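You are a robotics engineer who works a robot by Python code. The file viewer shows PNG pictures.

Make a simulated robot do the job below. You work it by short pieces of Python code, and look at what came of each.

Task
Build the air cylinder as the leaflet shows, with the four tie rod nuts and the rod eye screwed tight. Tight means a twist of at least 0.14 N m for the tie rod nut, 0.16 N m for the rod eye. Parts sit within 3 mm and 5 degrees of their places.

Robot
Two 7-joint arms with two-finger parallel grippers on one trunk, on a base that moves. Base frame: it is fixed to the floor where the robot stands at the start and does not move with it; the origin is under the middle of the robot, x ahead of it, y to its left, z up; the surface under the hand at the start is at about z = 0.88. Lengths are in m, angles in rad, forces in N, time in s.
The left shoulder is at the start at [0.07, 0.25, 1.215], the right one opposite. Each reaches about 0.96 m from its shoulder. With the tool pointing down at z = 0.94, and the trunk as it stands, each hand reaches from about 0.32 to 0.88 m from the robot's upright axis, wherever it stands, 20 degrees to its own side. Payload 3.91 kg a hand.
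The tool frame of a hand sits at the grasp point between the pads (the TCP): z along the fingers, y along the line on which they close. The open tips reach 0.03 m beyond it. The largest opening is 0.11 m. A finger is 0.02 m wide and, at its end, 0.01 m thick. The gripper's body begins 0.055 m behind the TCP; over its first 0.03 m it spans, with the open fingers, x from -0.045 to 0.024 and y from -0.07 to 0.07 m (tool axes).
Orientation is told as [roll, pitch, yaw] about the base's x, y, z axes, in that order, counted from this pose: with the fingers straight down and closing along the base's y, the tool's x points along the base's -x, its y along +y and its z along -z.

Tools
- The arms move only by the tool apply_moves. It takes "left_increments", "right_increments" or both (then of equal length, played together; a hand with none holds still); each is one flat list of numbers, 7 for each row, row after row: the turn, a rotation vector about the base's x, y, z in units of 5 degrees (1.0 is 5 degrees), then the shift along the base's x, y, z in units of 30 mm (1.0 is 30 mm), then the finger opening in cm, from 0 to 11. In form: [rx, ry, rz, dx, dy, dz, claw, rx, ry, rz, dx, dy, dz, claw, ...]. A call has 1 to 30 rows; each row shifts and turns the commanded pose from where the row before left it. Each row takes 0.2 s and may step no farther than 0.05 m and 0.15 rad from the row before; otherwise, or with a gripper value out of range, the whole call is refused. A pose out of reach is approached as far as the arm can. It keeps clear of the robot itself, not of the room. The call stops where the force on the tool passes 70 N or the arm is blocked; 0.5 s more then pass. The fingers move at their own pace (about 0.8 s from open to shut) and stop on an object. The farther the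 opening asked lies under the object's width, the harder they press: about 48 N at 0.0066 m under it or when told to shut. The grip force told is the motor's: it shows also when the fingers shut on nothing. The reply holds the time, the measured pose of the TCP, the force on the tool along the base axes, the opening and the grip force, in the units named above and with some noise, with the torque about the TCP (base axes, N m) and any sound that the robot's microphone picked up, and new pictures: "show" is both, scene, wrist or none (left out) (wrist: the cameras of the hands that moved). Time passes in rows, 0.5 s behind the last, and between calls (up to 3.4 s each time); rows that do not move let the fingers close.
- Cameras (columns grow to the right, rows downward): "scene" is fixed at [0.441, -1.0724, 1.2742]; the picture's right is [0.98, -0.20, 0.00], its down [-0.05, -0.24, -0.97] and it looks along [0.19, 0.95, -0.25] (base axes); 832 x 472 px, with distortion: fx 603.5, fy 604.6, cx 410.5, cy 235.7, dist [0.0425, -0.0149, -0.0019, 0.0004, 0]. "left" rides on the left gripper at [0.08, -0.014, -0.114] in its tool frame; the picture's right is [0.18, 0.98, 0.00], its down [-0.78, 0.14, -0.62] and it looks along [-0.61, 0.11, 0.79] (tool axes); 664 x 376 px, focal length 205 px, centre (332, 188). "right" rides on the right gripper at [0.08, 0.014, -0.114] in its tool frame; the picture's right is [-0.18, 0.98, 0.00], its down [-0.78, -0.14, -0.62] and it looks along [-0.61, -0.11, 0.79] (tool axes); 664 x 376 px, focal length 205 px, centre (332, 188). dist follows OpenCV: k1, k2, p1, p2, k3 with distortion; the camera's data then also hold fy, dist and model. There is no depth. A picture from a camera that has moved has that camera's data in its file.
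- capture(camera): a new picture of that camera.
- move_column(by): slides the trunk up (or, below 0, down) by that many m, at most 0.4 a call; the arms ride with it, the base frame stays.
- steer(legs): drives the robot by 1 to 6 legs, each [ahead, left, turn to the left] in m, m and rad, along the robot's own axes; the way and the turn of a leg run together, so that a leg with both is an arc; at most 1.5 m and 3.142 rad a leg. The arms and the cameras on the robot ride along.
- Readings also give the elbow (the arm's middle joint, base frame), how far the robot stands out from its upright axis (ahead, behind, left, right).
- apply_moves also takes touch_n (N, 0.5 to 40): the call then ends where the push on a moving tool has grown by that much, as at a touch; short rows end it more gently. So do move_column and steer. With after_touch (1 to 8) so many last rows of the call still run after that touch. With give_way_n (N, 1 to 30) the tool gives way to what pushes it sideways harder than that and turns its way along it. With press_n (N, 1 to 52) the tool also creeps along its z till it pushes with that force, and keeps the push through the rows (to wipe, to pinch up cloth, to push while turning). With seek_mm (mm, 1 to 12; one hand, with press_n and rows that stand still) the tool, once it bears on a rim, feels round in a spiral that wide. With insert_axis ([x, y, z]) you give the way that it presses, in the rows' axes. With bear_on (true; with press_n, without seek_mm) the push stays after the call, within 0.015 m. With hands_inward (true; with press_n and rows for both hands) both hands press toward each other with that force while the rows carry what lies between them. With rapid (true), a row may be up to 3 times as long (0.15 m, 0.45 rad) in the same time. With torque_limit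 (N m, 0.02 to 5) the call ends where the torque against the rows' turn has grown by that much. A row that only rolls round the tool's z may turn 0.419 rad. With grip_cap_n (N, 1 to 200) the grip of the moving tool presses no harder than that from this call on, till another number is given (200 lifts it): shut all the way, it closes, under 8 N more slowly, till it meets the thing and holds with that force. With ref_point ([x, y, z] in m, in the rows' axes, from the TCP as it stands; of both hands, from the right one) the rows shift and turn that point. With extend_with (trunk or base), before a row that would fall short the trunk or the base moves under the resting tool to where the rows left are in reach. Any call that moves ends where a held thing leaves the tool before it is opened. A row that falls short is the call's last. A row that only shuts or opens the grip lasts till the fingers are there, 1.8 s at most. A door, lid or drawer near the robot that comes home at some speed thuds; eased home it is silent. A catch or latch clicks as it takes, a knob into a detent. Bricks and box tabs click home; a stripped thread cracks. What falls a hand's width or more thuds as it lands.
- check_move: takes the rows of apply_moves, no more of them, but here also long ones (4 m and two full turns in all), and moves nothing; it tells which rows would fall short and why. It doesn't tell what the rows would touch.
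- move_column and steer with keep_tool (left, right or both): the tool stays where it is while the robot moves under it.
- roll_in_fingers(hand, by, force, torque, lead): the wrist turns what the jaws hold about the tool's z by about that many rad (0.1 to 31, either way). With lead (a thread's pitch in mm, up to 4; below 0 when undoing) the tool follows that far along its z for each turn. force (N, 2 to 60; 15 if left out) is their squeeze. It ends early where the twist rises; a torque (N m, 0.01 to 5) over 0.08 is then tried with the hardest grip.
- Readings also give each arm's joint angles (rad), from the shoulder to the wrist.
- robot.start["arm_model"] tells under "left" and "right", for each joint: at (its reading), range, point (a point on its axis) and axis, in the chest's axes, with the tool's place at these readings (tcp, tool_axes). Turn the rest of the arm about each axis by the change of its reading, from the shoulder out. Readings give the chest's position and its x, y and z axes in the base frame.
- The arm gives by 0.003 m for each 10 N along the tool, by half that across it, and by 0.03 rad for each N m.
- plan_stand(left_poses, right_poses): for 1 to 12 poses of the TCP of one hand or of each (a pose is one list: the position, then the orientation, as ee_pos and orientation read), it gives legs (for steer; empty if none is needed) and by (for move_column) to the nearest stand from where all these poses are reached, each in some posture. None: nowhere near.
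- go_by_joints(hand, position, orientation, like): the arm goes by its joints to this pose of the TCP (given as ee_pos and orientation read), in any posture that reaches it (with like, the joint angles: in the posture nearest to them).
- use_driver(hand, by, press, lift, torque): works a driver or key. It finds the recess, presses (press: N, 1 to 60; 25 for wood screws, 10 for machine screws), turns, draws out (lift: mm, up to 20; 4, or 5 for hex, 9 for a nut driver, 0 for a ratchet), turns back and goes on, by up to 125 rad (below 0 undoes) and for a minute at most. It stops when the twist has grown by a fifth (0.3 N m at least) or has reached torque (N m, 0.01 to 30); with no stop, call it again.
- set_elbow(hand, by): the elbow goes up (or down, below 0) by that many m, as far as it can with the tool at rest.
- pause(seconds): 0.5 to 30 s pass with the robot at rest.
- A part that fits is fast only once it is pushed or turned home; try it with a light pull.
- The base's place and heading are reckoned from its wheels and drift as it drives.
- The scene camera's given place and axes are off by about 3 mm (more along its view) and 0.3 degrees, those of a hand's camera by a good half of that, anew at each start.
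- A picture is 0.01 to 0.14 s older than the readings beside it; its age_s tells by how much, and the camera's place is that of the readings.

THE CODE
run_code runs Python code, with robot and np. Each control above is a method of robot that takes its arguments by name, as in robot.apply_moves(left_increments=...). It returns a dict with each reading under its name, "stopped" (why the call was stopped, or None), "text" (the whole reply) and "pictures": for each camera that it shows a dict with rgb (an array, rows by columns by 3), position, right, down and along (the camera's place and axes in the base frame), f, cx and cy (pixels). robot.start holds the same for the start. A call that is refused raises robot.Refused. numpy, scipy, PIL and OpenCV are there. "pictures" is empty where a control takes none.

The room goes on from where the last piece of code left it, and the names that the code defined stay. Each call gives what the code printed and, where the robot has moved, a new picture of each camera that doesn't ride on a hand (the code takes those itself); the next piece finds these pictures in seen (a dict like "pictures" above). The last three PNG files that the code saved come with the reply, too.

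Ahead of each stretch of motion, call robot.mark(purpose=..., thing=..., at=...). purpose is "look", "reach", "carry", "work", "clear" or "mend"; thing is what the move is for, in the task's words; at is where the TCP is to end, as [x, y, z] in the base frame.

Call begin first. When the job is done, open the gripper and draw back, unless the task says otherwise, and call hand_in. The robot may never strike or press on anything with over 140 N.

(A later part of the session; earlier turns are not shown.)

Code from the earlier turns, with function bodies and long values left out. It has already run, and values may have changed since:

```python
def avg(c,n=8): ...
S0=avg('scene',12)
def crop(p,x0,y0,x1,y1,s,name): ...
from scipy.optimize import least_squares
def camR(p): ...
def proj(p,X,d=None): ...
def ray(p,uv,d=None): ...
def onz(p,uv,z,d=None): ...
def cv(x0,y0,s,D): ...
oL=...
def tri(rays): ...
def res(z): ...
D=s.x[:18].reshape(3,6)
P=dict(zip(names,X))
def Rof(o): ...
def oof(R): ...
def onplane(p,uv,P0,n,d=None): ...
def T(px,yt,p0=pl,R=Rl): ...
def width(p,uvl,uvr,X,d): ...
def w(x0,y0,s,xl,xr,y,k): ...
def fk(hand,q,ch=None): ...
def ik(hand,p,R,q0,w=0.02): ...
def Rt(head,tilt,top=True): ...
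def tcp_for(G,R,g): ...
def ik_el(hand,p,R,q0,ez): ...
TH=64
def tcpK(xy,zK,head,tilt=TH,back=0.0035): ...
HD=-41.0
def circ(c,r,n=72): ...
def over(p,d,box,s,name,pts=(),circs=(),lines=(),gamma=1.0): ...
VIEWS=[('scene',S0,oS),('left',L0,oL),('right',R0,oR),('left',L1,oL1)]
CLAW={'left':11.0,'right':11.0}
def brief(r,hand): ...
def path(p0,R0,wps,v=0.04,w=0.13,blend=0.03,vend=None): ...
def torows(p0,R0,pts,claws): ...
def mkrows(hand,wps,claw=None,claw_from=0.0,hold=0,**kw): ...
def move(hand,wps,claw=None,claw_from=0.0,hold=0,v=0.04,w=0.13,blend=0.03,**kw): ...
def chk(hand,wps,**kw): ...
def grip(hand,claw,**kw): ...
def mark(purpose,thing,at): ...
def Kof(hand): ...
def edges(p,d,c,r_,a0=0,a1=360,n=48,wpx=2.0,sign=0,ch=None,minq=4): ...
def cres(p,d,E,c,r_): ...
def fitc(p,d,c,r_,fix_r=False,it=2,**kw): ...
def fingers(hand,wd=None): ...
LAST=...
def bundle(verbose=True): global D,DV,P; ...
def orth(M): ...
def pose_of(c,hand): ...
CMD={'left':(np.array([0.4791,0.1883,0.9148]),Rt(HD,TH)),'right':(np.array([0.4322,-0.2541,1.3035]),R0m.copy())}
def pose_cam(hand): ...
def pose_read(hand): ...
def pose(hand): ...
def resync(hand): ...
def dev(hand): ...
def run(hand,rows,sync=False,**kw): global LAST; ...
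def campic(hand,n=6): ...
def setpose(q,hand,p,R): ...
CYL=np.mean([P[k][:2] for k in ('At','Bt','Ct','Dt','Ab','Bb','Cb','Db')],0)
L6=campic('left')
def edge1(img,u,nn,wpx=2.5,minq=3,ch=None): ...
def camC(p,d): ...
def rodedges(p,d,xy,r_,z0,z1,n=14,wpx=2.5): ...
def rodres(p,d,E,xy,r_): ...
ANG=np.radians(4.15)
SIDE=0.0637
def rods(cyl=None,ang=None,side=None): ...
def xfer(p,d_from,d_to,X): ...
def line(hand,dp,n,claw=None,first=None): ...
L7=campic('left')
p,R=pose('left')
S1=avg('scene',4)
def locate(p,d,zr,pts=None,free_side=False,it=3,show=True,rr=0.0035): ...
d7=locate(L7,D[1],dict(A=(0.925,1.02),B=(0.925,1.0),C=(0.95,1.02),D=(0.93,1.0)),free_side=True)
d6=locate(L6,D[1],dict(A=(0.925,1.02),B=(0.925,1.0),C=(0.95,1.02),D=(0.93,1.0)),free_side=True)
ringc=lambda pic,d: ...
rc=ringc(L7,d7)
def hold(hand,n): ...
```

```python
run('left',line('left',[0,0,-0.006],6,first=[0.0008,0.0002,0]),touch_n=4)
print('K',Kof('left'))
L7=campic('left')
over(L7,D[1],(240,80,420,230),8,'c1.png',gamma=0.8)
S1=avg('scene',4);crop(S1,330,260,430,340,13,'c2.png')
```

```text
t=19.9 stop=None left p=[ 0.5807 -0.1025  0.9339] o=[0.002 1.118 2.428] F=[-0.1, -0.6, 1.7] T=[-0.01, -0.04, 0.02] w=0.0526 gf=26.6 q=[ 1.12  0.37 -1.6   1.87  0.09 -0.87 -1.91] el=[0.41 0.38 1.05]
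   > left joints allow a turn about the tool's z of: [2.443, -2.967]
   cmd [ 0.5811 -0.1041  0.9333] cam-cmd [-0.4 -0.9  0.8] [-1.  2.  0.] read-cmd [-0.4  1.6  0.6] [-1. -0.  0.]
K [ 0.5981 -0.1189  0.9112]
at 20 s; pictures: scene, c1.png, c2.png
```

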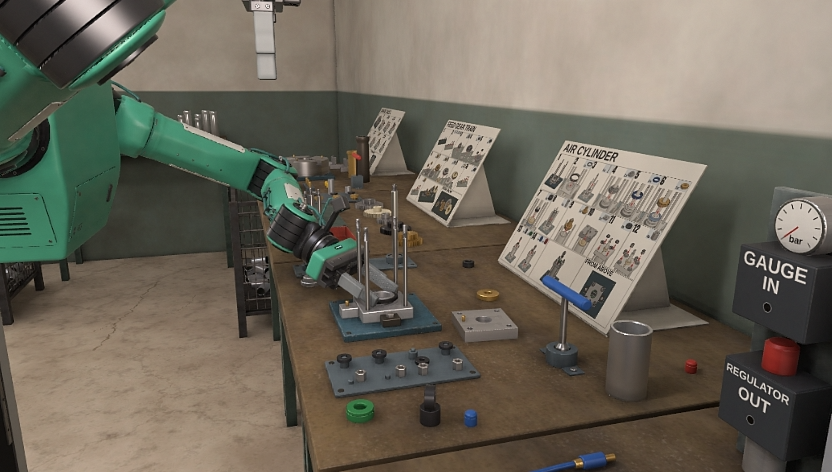

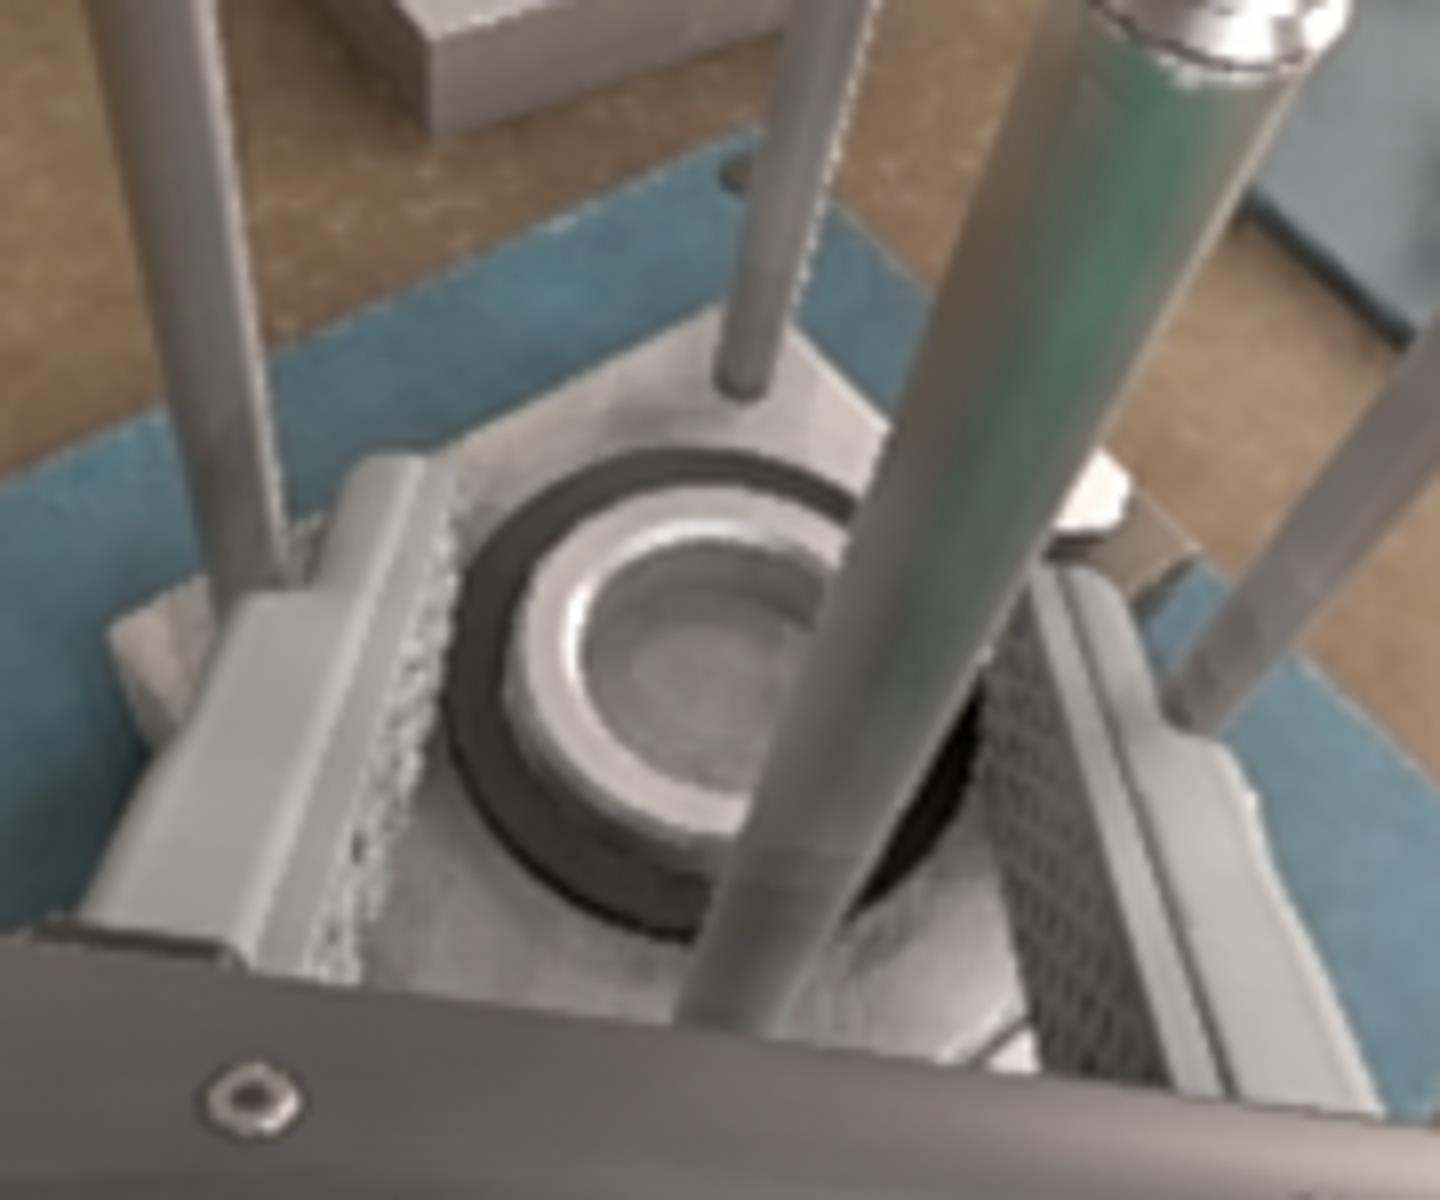

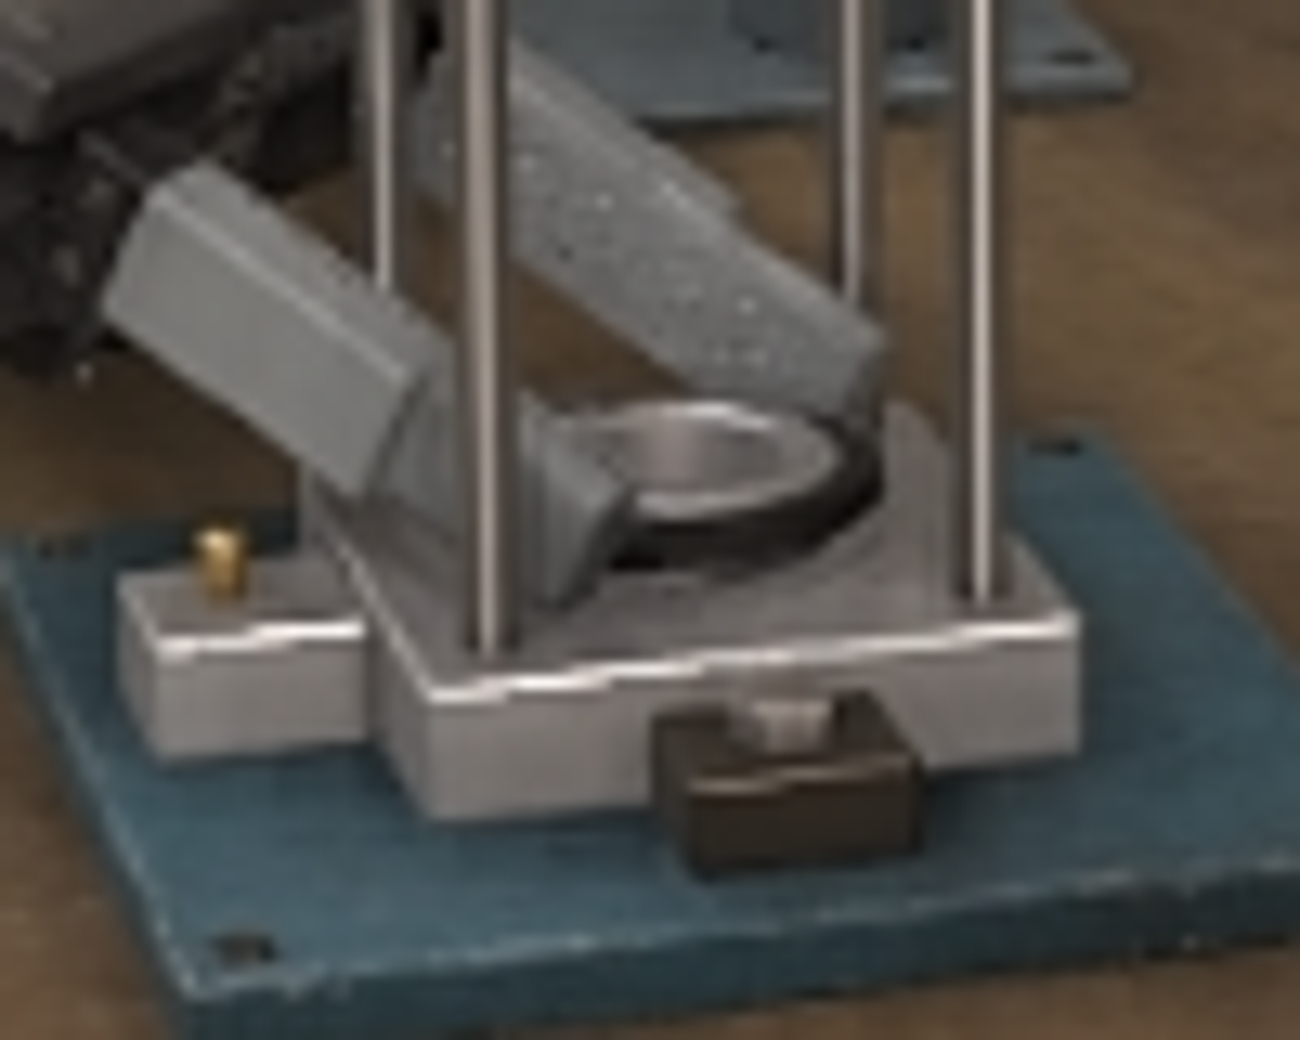

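```python
mark('clear','black seal ring',pose('left')[0]+[0,0,0.15])
run('left',np.array([[0,0,0,0,0,0.0005/0.03,5.7],[0,0,0,0,0,0,5.7]]))
L7=campic('left')
over(L7,D[1],(240,80,420,230),8,'c1.png',gamma=0.8)
S1=avg('scene',4);crop(S1,330,260,430,340,13,'c2.png')
```

```text
t=20.9 stop=None left p=[ 0.5808 -0.1021  0.9339] o=[0.    1.118 2.427] F=[-0.1, -0.6, 0.9] T=[0.02, 0.0, -0.01] w=0.0567 gf=0.1 q=[ 1.12  0.37 -1.6   1.87  0.09 -0.87 -1.91] el=[0.41 0.38 1.05]
   > left joints allow a turn about the tool's z of: [2.443, -2.967]
   cmd [ 0.5811 -0.1041  0.9338] cam-cmd [-0.3 -0.5  0.2] [0. 2. 0.] read-cmd [-0.3  2.   0.1] [-1. -1.  1.]
at 21 s; pictures: scene, c1.png, c2.png
```

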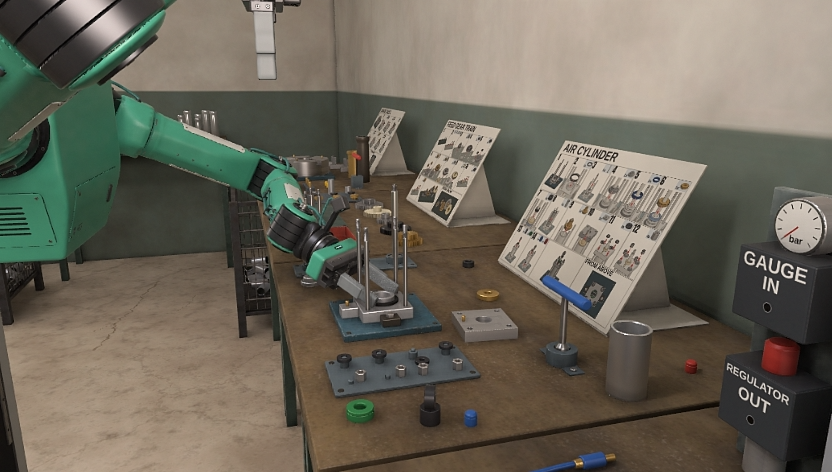

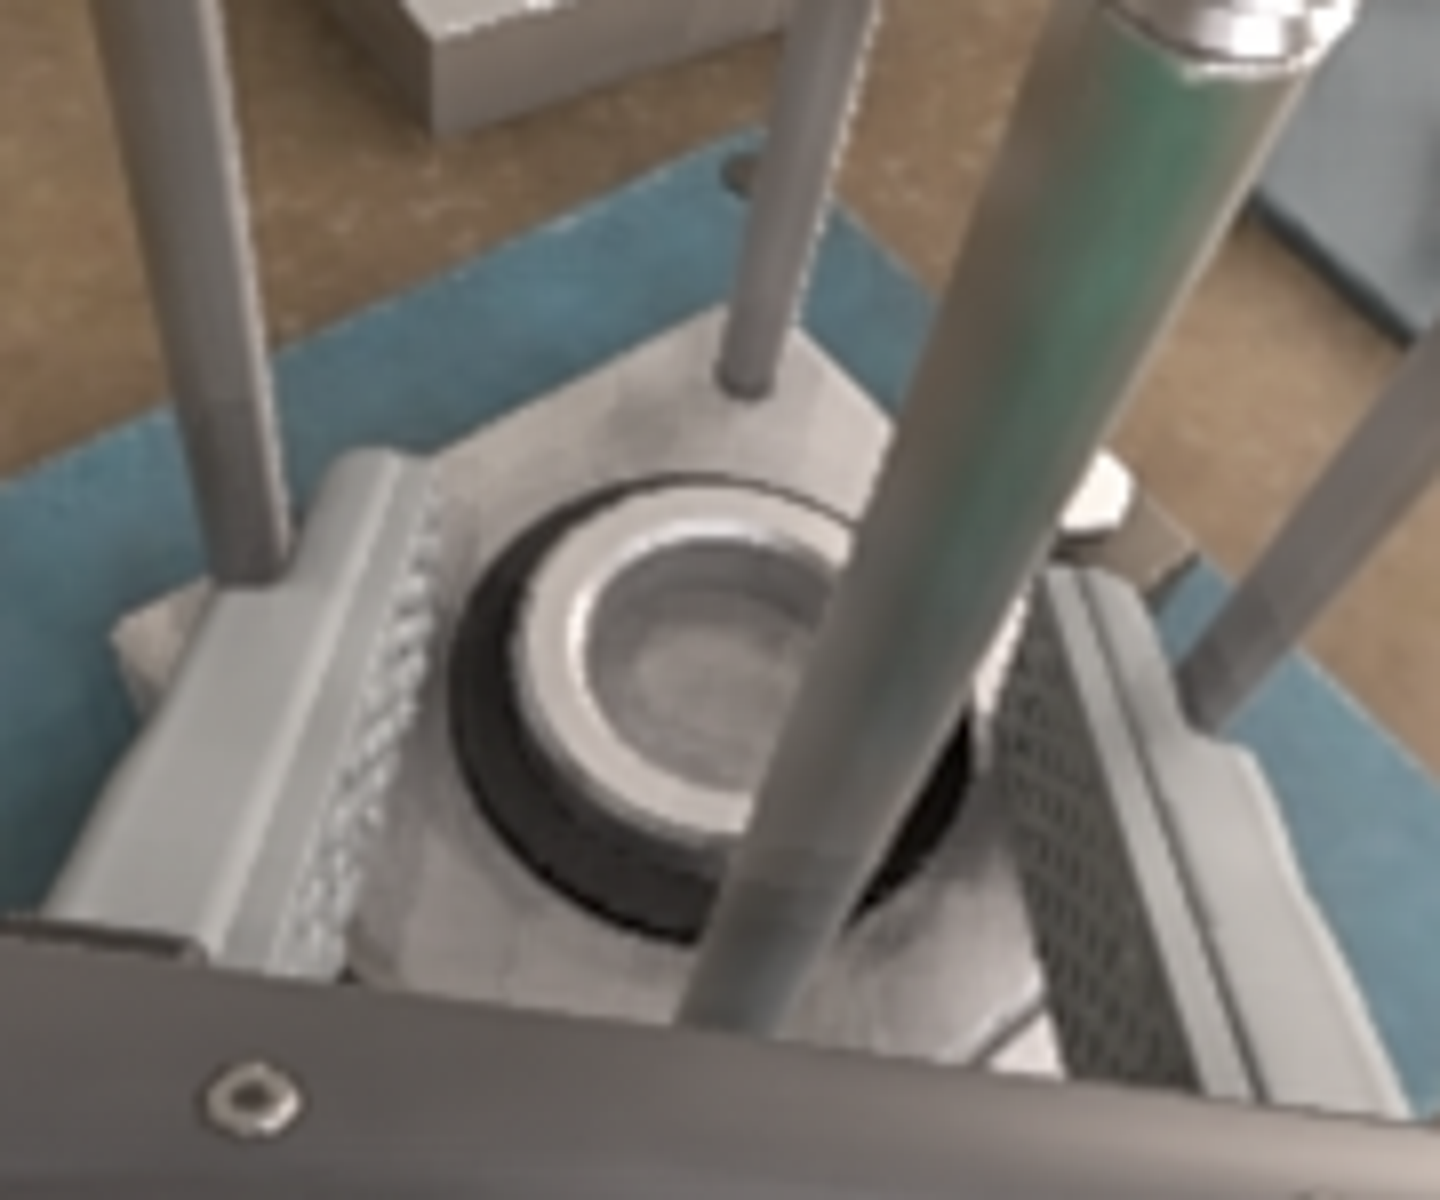

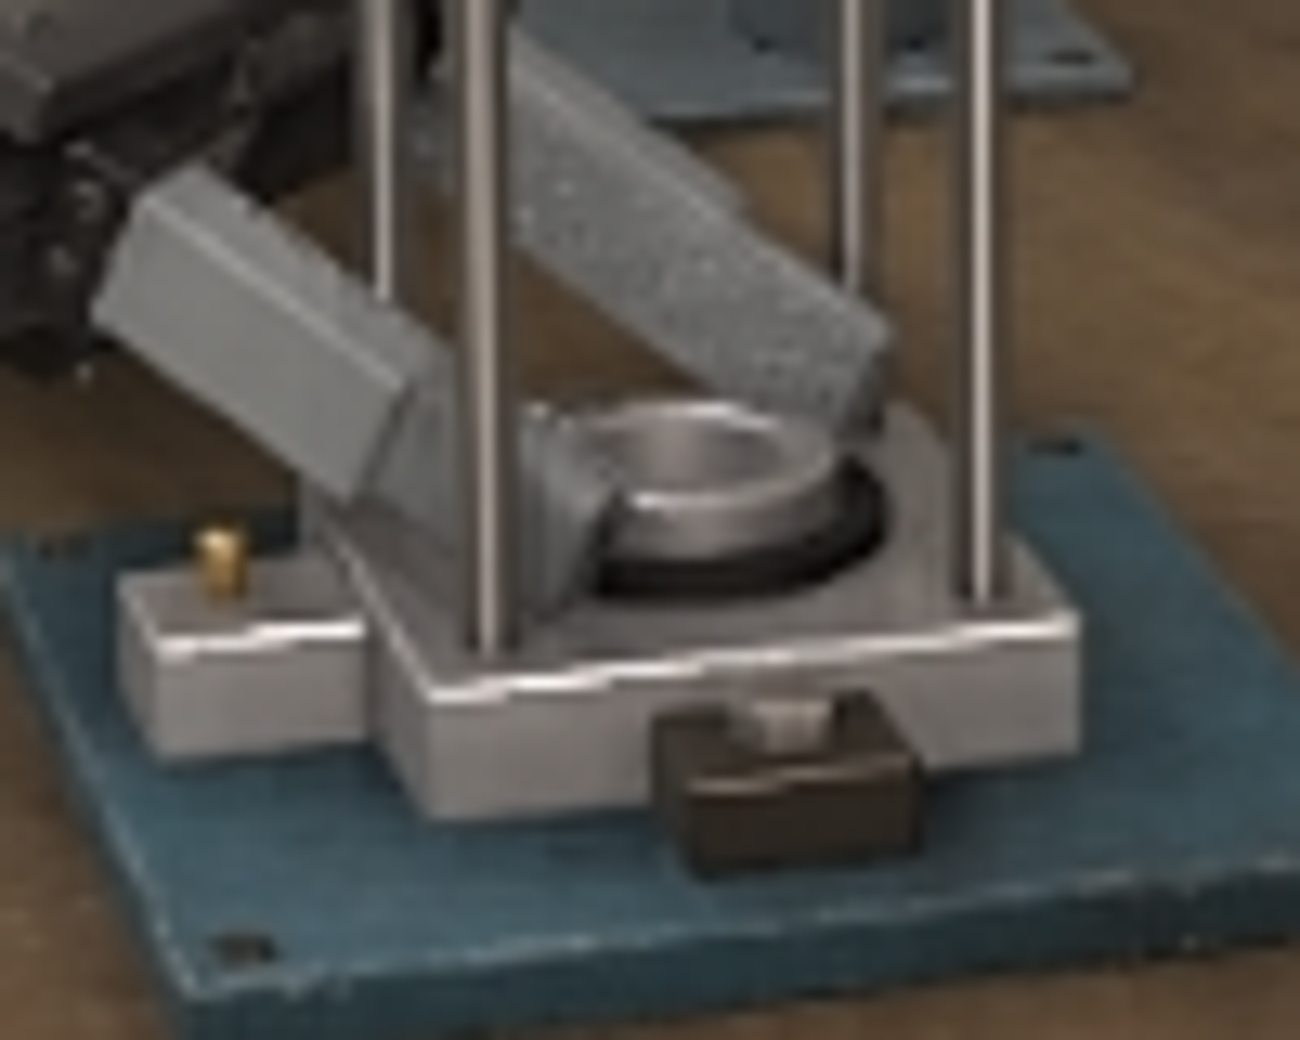

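```python
hv=np.array([np.cos(np.radians(HD)),np.sin(np.radians(HD)),0]); UP=np.array([0,0,1.])
p0,_=pose('left')
ROD=(P['rodt'][:2]+P['rodb'][:2])/2; print(P['rodt'],P['rodb'])
pT,RT=tcpK(ROD,1.064,HD,back=0.005)
wps=[(p0+UP*0.012-hv*0.004,None),(p0-hv*0.085+UP*0.07,None),(pT-hv*0.0+np.array([-0.06,-0.12,0.003]),None),(pT,RT)]
chk('left',wps)
mark('reach','piston rod',tcpK(ROD,1.007,HD,back=0.005)[0])
move('left',wps,claw=4.0,claw_from=0.5,v=0.04)
L8=campic('left')
over(L8,D[1],(260,100,400,230),10,'c1.png',pts=[P['rodt']],gamma=0.8)
over(L8,D[1],(0,0,664,260),2.5,'c2.png',pts=list(P.values()))
```

```text
[0.6726 0.189  1.0576] [0.6715 0.1893 0.8996]
13 rows: every row is in reach
t=24.0 stop=None left p=[0.6593 0.203  1.0873] o=[0.007 1.116 2.434] F=[0.7, 0.8, 0.3] T=[-0.02, 0.01, -0.01] w=0.0397 gf=0.0 q=[ 1.65  1.06 -1.78  1.96  1.06 -0.35 -2.59] el=[0.28 0.59 1.23]
   > left joints allow a turn about the tool's z of: [2.443, -6.283]
   cmd [0.6588 0.2007 1.0861] cam-cmd [0.6 2.6 0.6] [ 0.  5. -3.] read-cmd [0.5 2.3 1.2] [-2.  3.  2.]
at 24 s; pictures: scene, c1.png, c2.png
```

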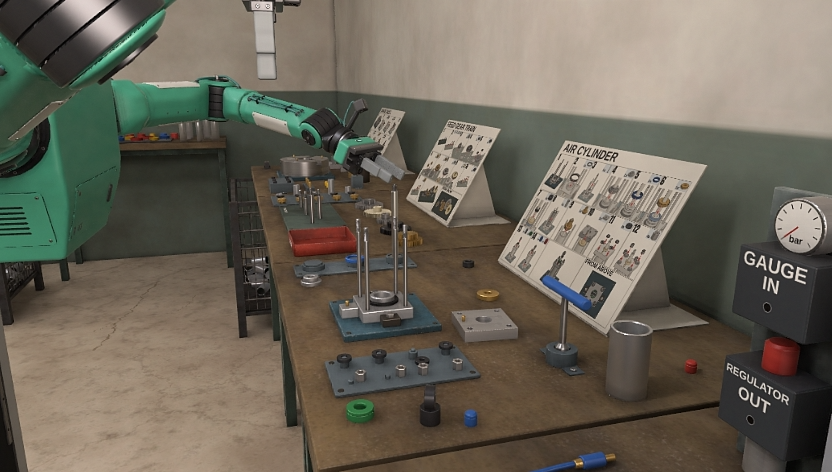

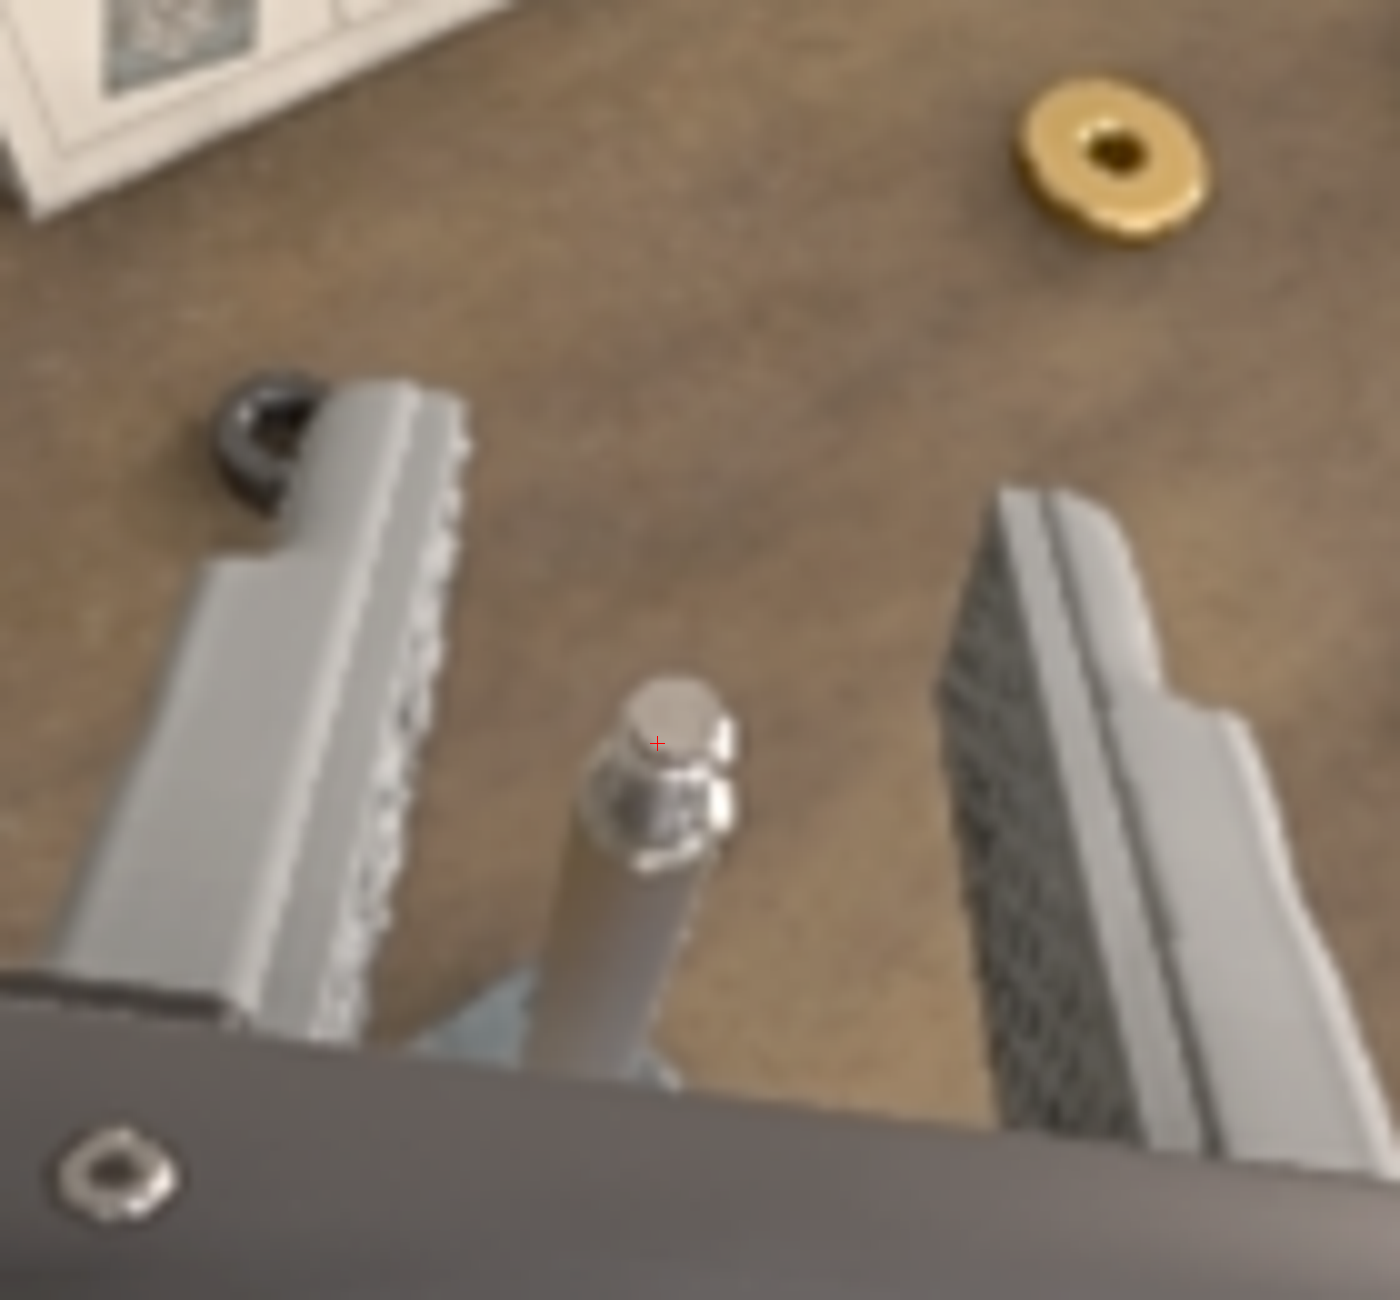

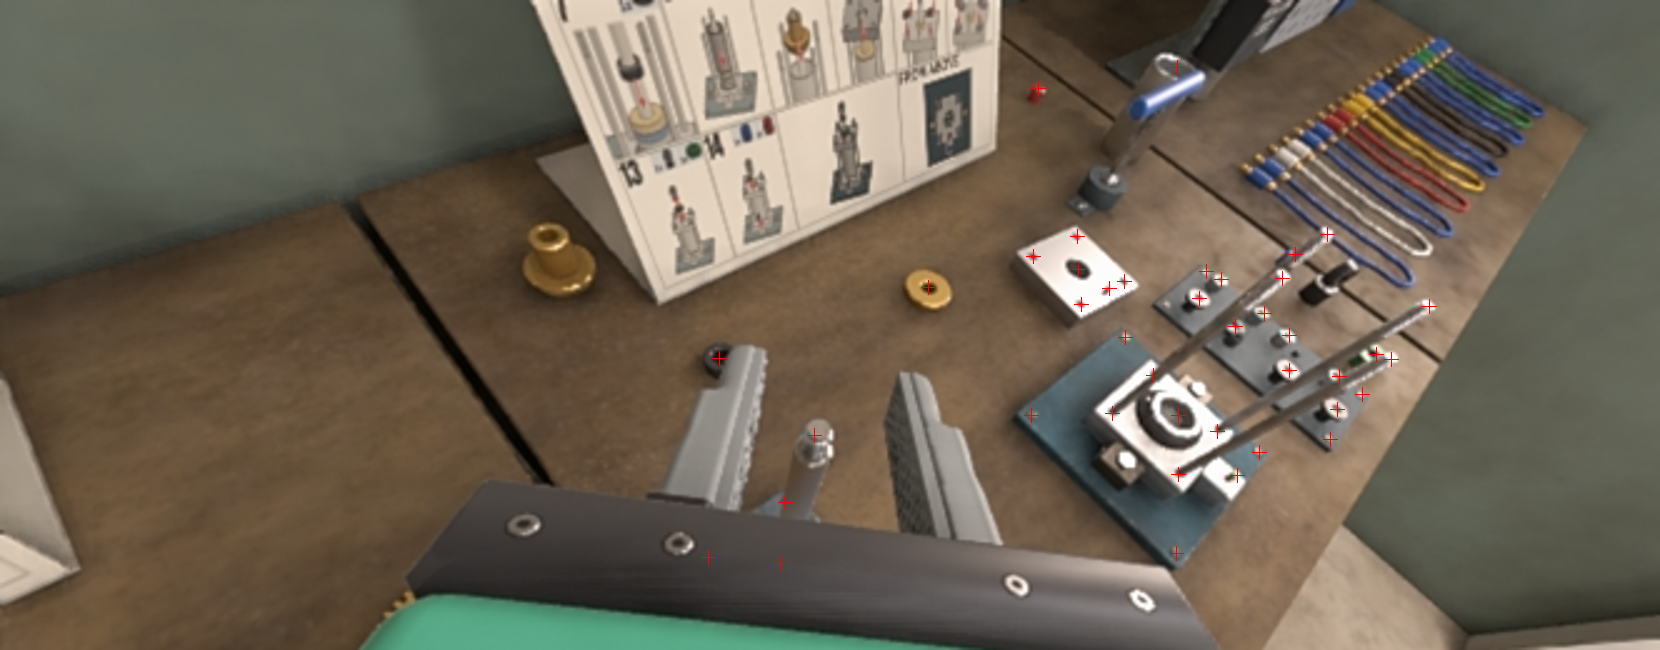

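```python
over(L8,D[1],(395,10,600,235),7,'c1.png',gamma=0.8)
over(L8,D[1],(195,0,400,130),8,'c2.png',gamma=0.9)
```

```text
at 24 s; pictures: c1.png, c2.png
```

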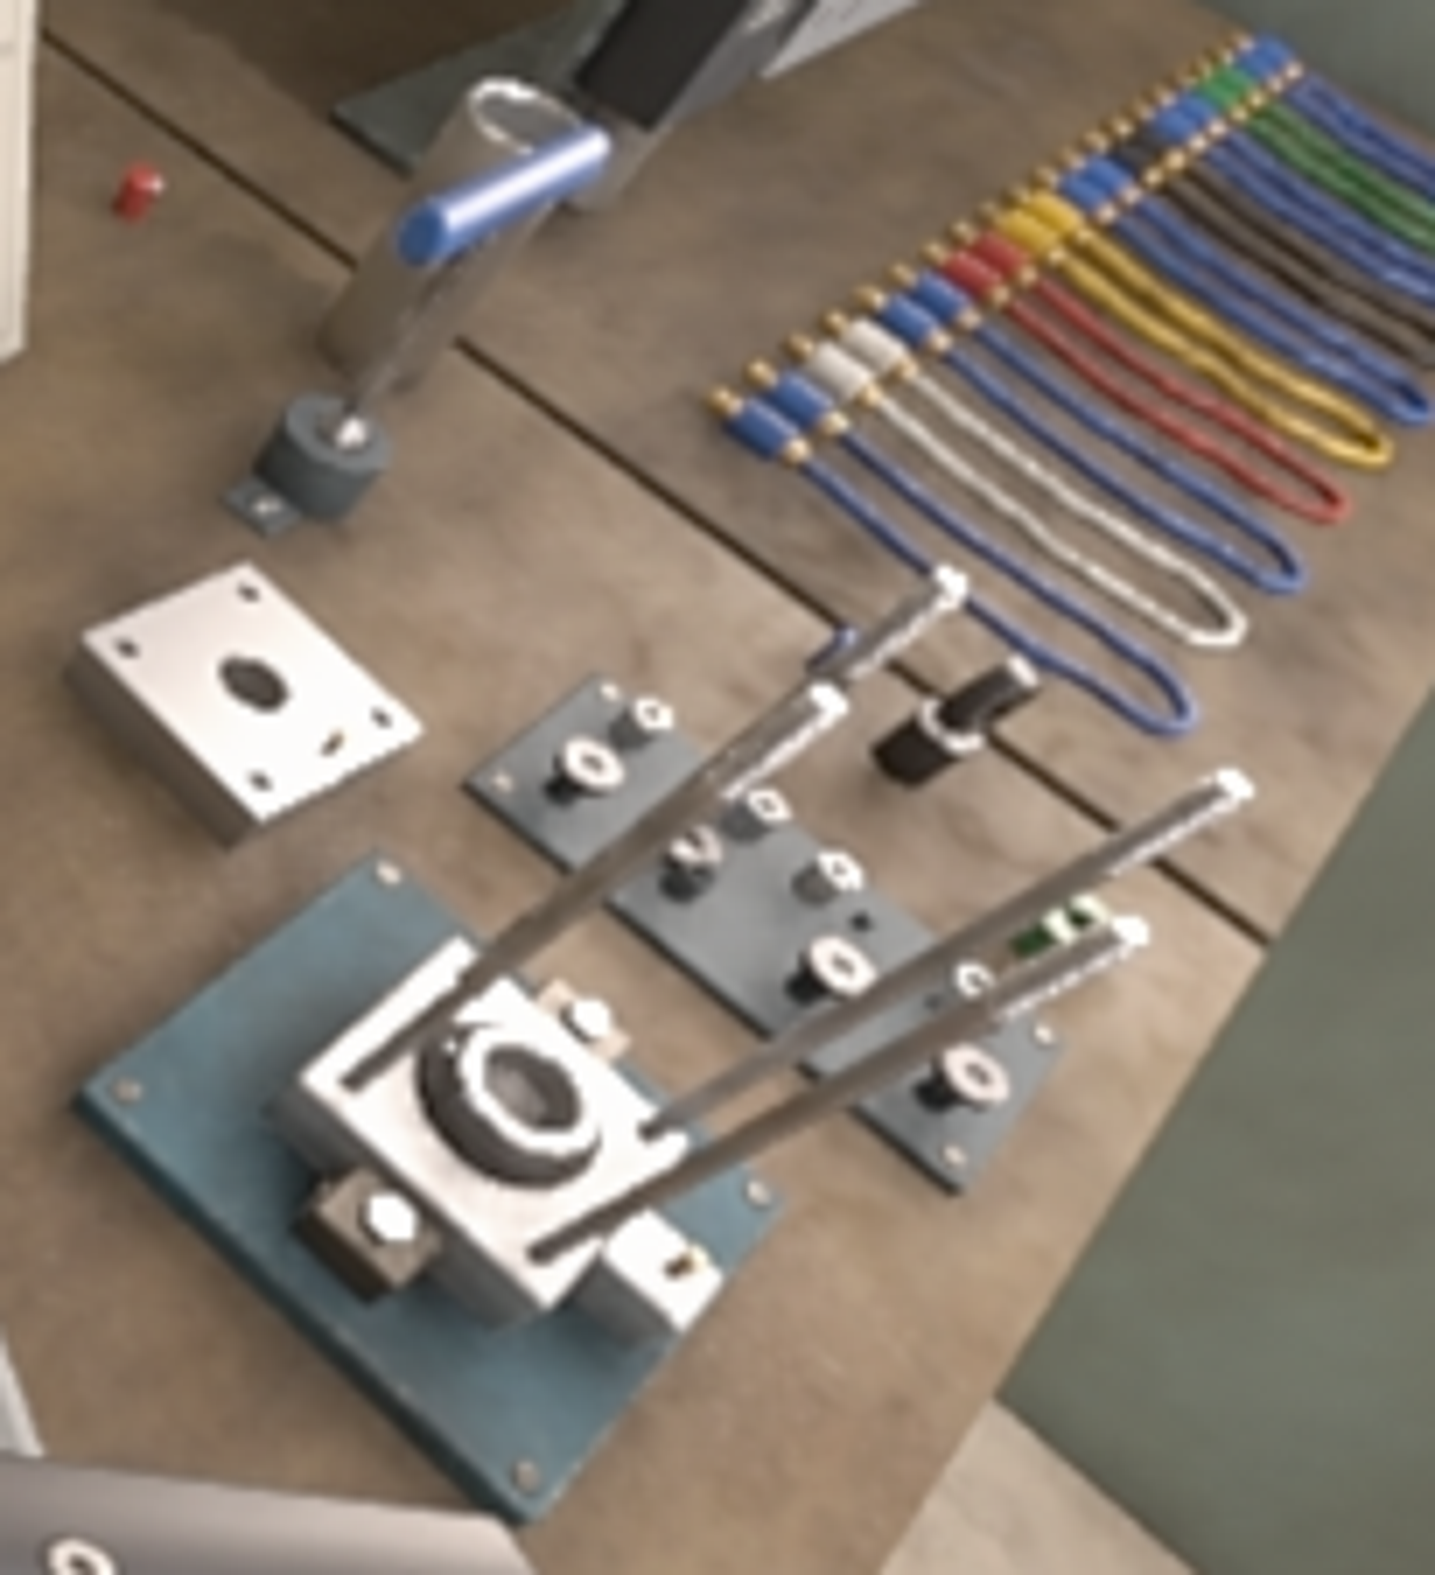

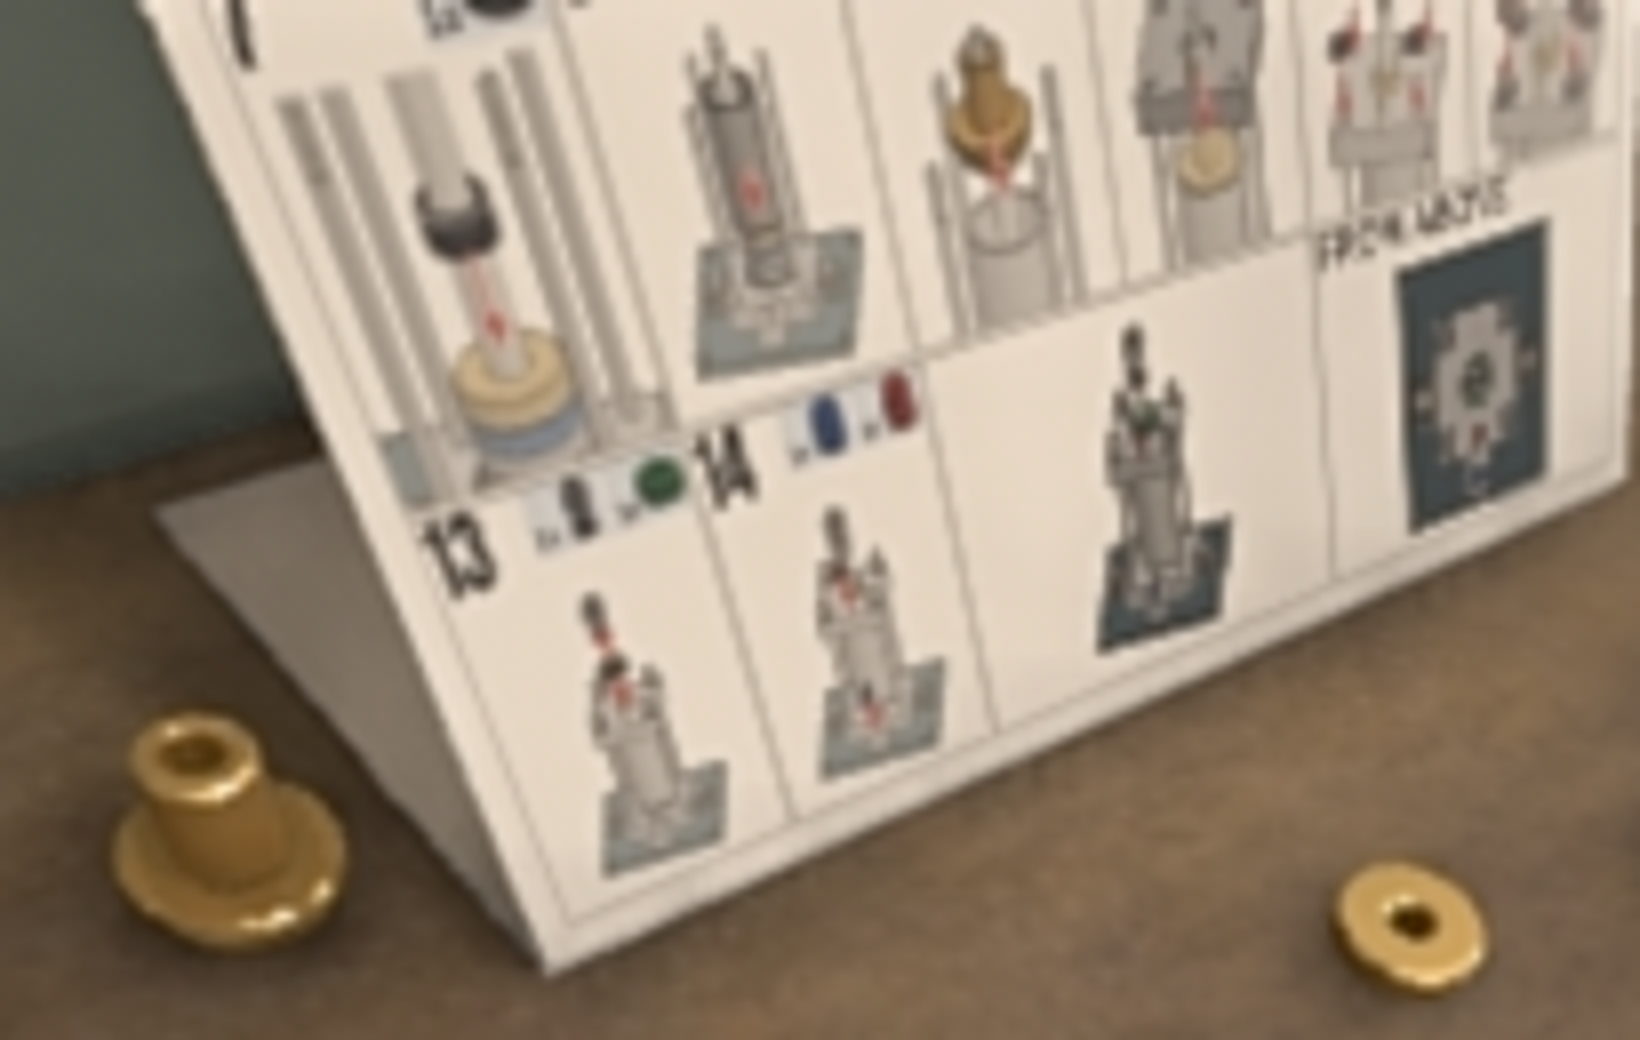

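```python
oL8=cv(395,10,7,dict(fD=(127,648),fB=(249,593),fC=(260,780),fA=(381,718),fc=(254,684),pFR=(127,1089),pFL=(525,1474),pNL=(757,1191),pNR=(388,873),w4=(594,767),w2=(843,965),w1=(979,1076),n4=(652,713),n3=(768,805),n2=(841,870),t1=(953,1154),t2=(1044,1034),t3=(609,692),rcap=(146,181),Bt=(950,583),At=(1234,785),Dt=(827,701),Ct=(1132,931),spig=(535,1091)))
oL8.update(cv(195,0,8,dict(gold=(1412,922),gland=(195,755))))
oL8.update(cv(260,100,10,dict(rodt=(677,718),bump=(283,427))))
oL.update(cv(240,0,6,dict(gland=(578,1272))))
VIEWS.append(('left',L8,oL8)); DVS=np.r_[[.001]*3,[.002]*3]; bundle(False)
for k in ('rodt','rodb','gland','gold','bump','pist','blue','spig','At','Ab'): print(k,P[k])
print(np.mean([P[k][:2] for k in ('At','Bt','Ct','Dt','Ab','Bb','Cb','Db')],0),CYL)
YOFF=0.001
X=onz(L8,oL8['rodt'],P['rodt'][2],D[1]); print('rod in the commanded frame',X)
def grasp_pose(xy,zK,head=HD,tilt=TH,back=0.0035):
    p,R=tcpK(xy,zK,head,tilt,back); return p-R[:,1]*YOFF,R
pT,RT=grasp_pose(X[:2],1.009,back=0.005)
move('left',[(pT,RT)],v=0.03,claw=3.0)
L9=campic('left',4)
over(L9,D[1],(260,70,400,220),8,'c1.png',pts=[X],lines=fingers('left'),gamma=0.8)
```

```text
[[ 2.4  0.8  4.5 -0.9 -4.2 -4.2]
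 [ 1.2  1.2 -0.5  2.1 -1.5 -1. ]
 [ 1.2  2.5  0.3 -0.2  2.7 -3.8]] 
 [[ 0.   0.   0.  -0.  -0.  -0. ]
 [ 0.1  0.  -1.6  2.  -0.  -0.5]
 [ 0.3  0.4  0.1 -0.1  0.8 -0.9]
 [ 0.8 -0.8  0.5  1.7  1.1  0.3]
 [-0.1 -0.1  0.7 -3.4  0.8 -1.5]
 [ 0.5  0.1  0.1  1.2 -0.7  0.5]
 [-1.2  1.9 -0.3 -1.9 -2.3  0.6]] 71.65761416357229
rodt [0.6728 0.1885 1.058 ]
rodb [0.6718 0.1891 0.8996]
gland [0.9531 0.199  0.923 ]
gold [ 0.8038 -0.0574  0.8901]
bump [0.8258 0.138  0.8918]
pist [0.4849 0.0942 0.8959]
blue [0.5833 0.1822 0.9029]
spig [ 0.5936 -0.1161  0.9241]
At [ 0.5647 -0.1521  1.049 ]
Ab [ 0.5653 -0.1498  0.9118]
[ 0.5945 -0.1171] [ 0.5945 -0.117 ]
rod in the commanded frame [0.6738 0.1866 1.058 ]
t=26.0 stop=None left p=[0.661 0.199 1.032] o=[0.011 1.116 2.432] F=[-0.5, -0.2, -0.2] T=[0.02, 0.03, 0.02] w=0.0297 gf=0.2 q=[ 1.49  1.04 -1.73  1.93  0.87 -0.31 -2.49] el=[0.29 0.58 1.19]
   > left joints allow a turn about the tool's z of: [2.443, -6.283]
   cmd [0.6612 0.1989 1.0311] cam-cmd [-0.7 -0.7 -0.2] [-2.  6. -1.] read-cmd [-0.2  0.1  0.9] [-3.  4. -4.]
at 26 s; pictures: scene, c1.png
```

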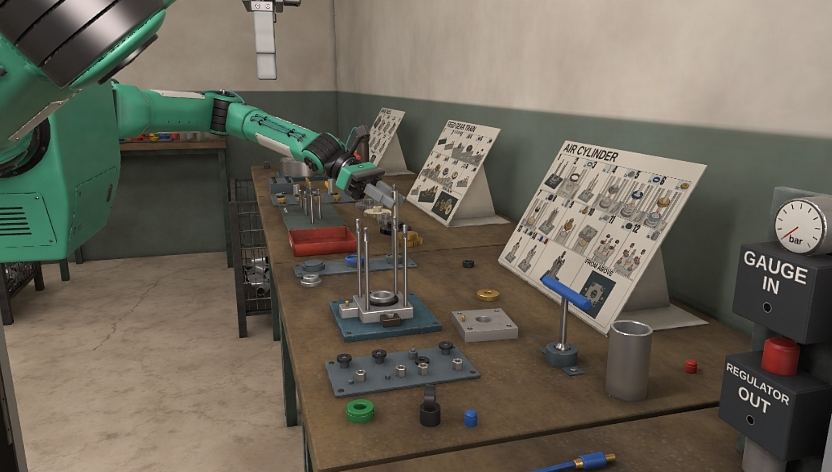

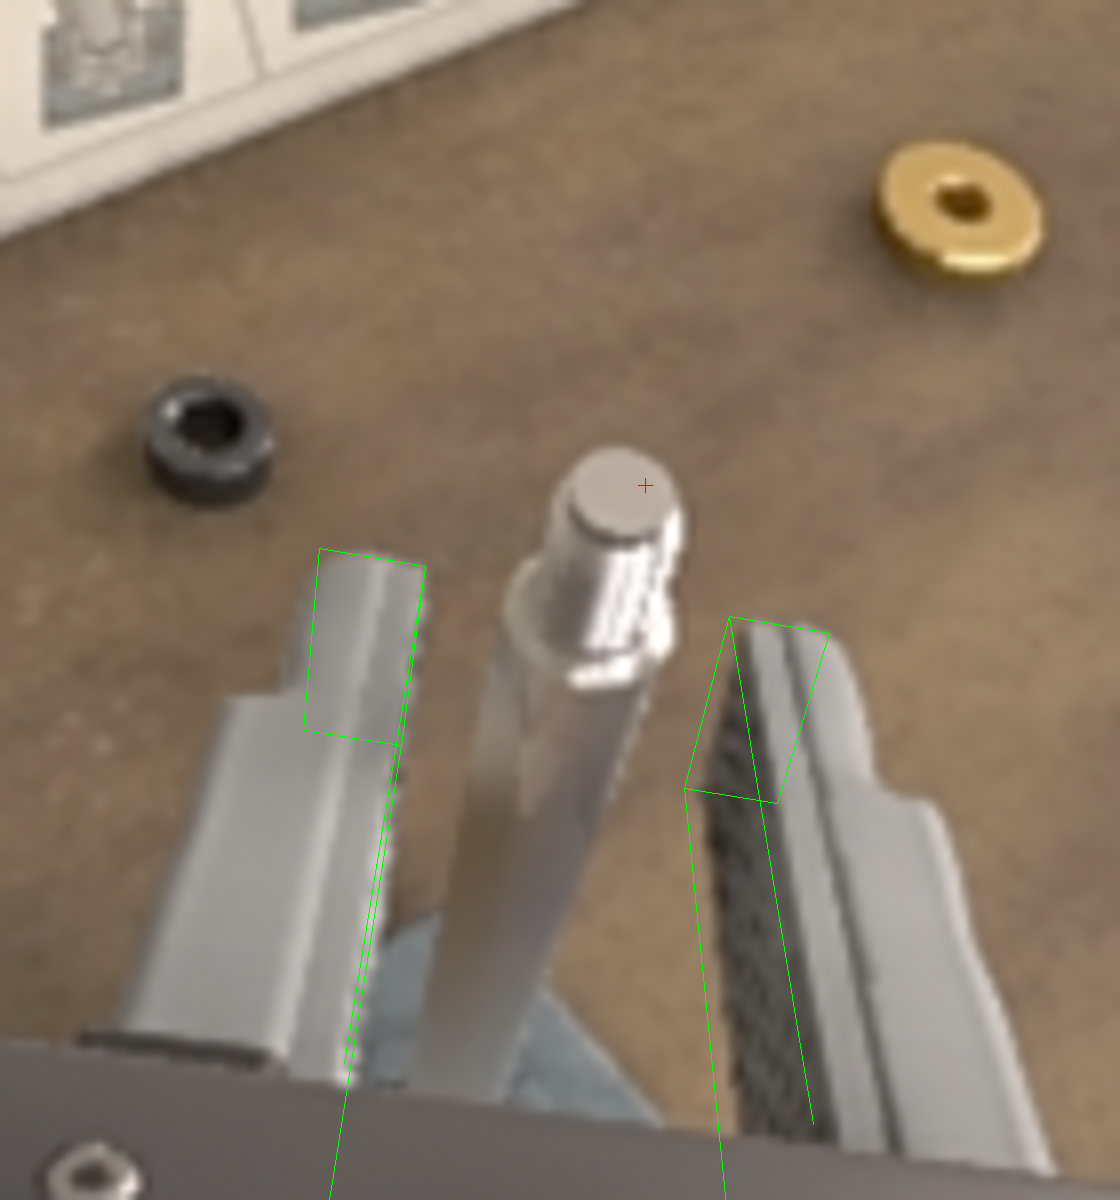

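```python
X2=onz(L9,(260+621/8,70+491/8),P['rodt'][2],D[1]);print(X2,X2-X)
pT,RT=grasp_pose(X2[:2],1.009,back=0.005)
p0,_=pose('left')
run('left',np.array([[0,0,0,*((pT-p0)/0.03),2.4],[0,0,0,0,0,0,0.6]]),grip_cap_n=45)
L9=campic('left',4)
over(L9,D[1],(260,70,400,220),8,'c1.png',pts=[X2],lines=fingers('left'),gamma=0.8)
```

```text
[0.6743 0.1886 1.058 ] [0.0005 0.0019 0.    ]
t=26.6 stop=None left p=[0.6608 0.2001 1.0314] o=[0.015 1.115 2.437] F=[0.4, -0.3, 0.3] T=[-0.03, -0.05, -0.02] w=0.0132 gf=37.8 q=[ 1.49  1.04 -1.74  1.92  0.87 -0.3  -2.5 ] el=[0.29 0.59 1.19]
   > left joints allow a turn about the tool's z of: [2.443, -6.283]
   cmd [0.6617 0.2009 1.0311] cam-cmd [-1.1 -0.9 -0. ] [-2.  5. -1.] read-cmd [-0.9 -0.8  0.3] [-4.  6. -2.]
at 27 s; pictures: scene, c1.png
```

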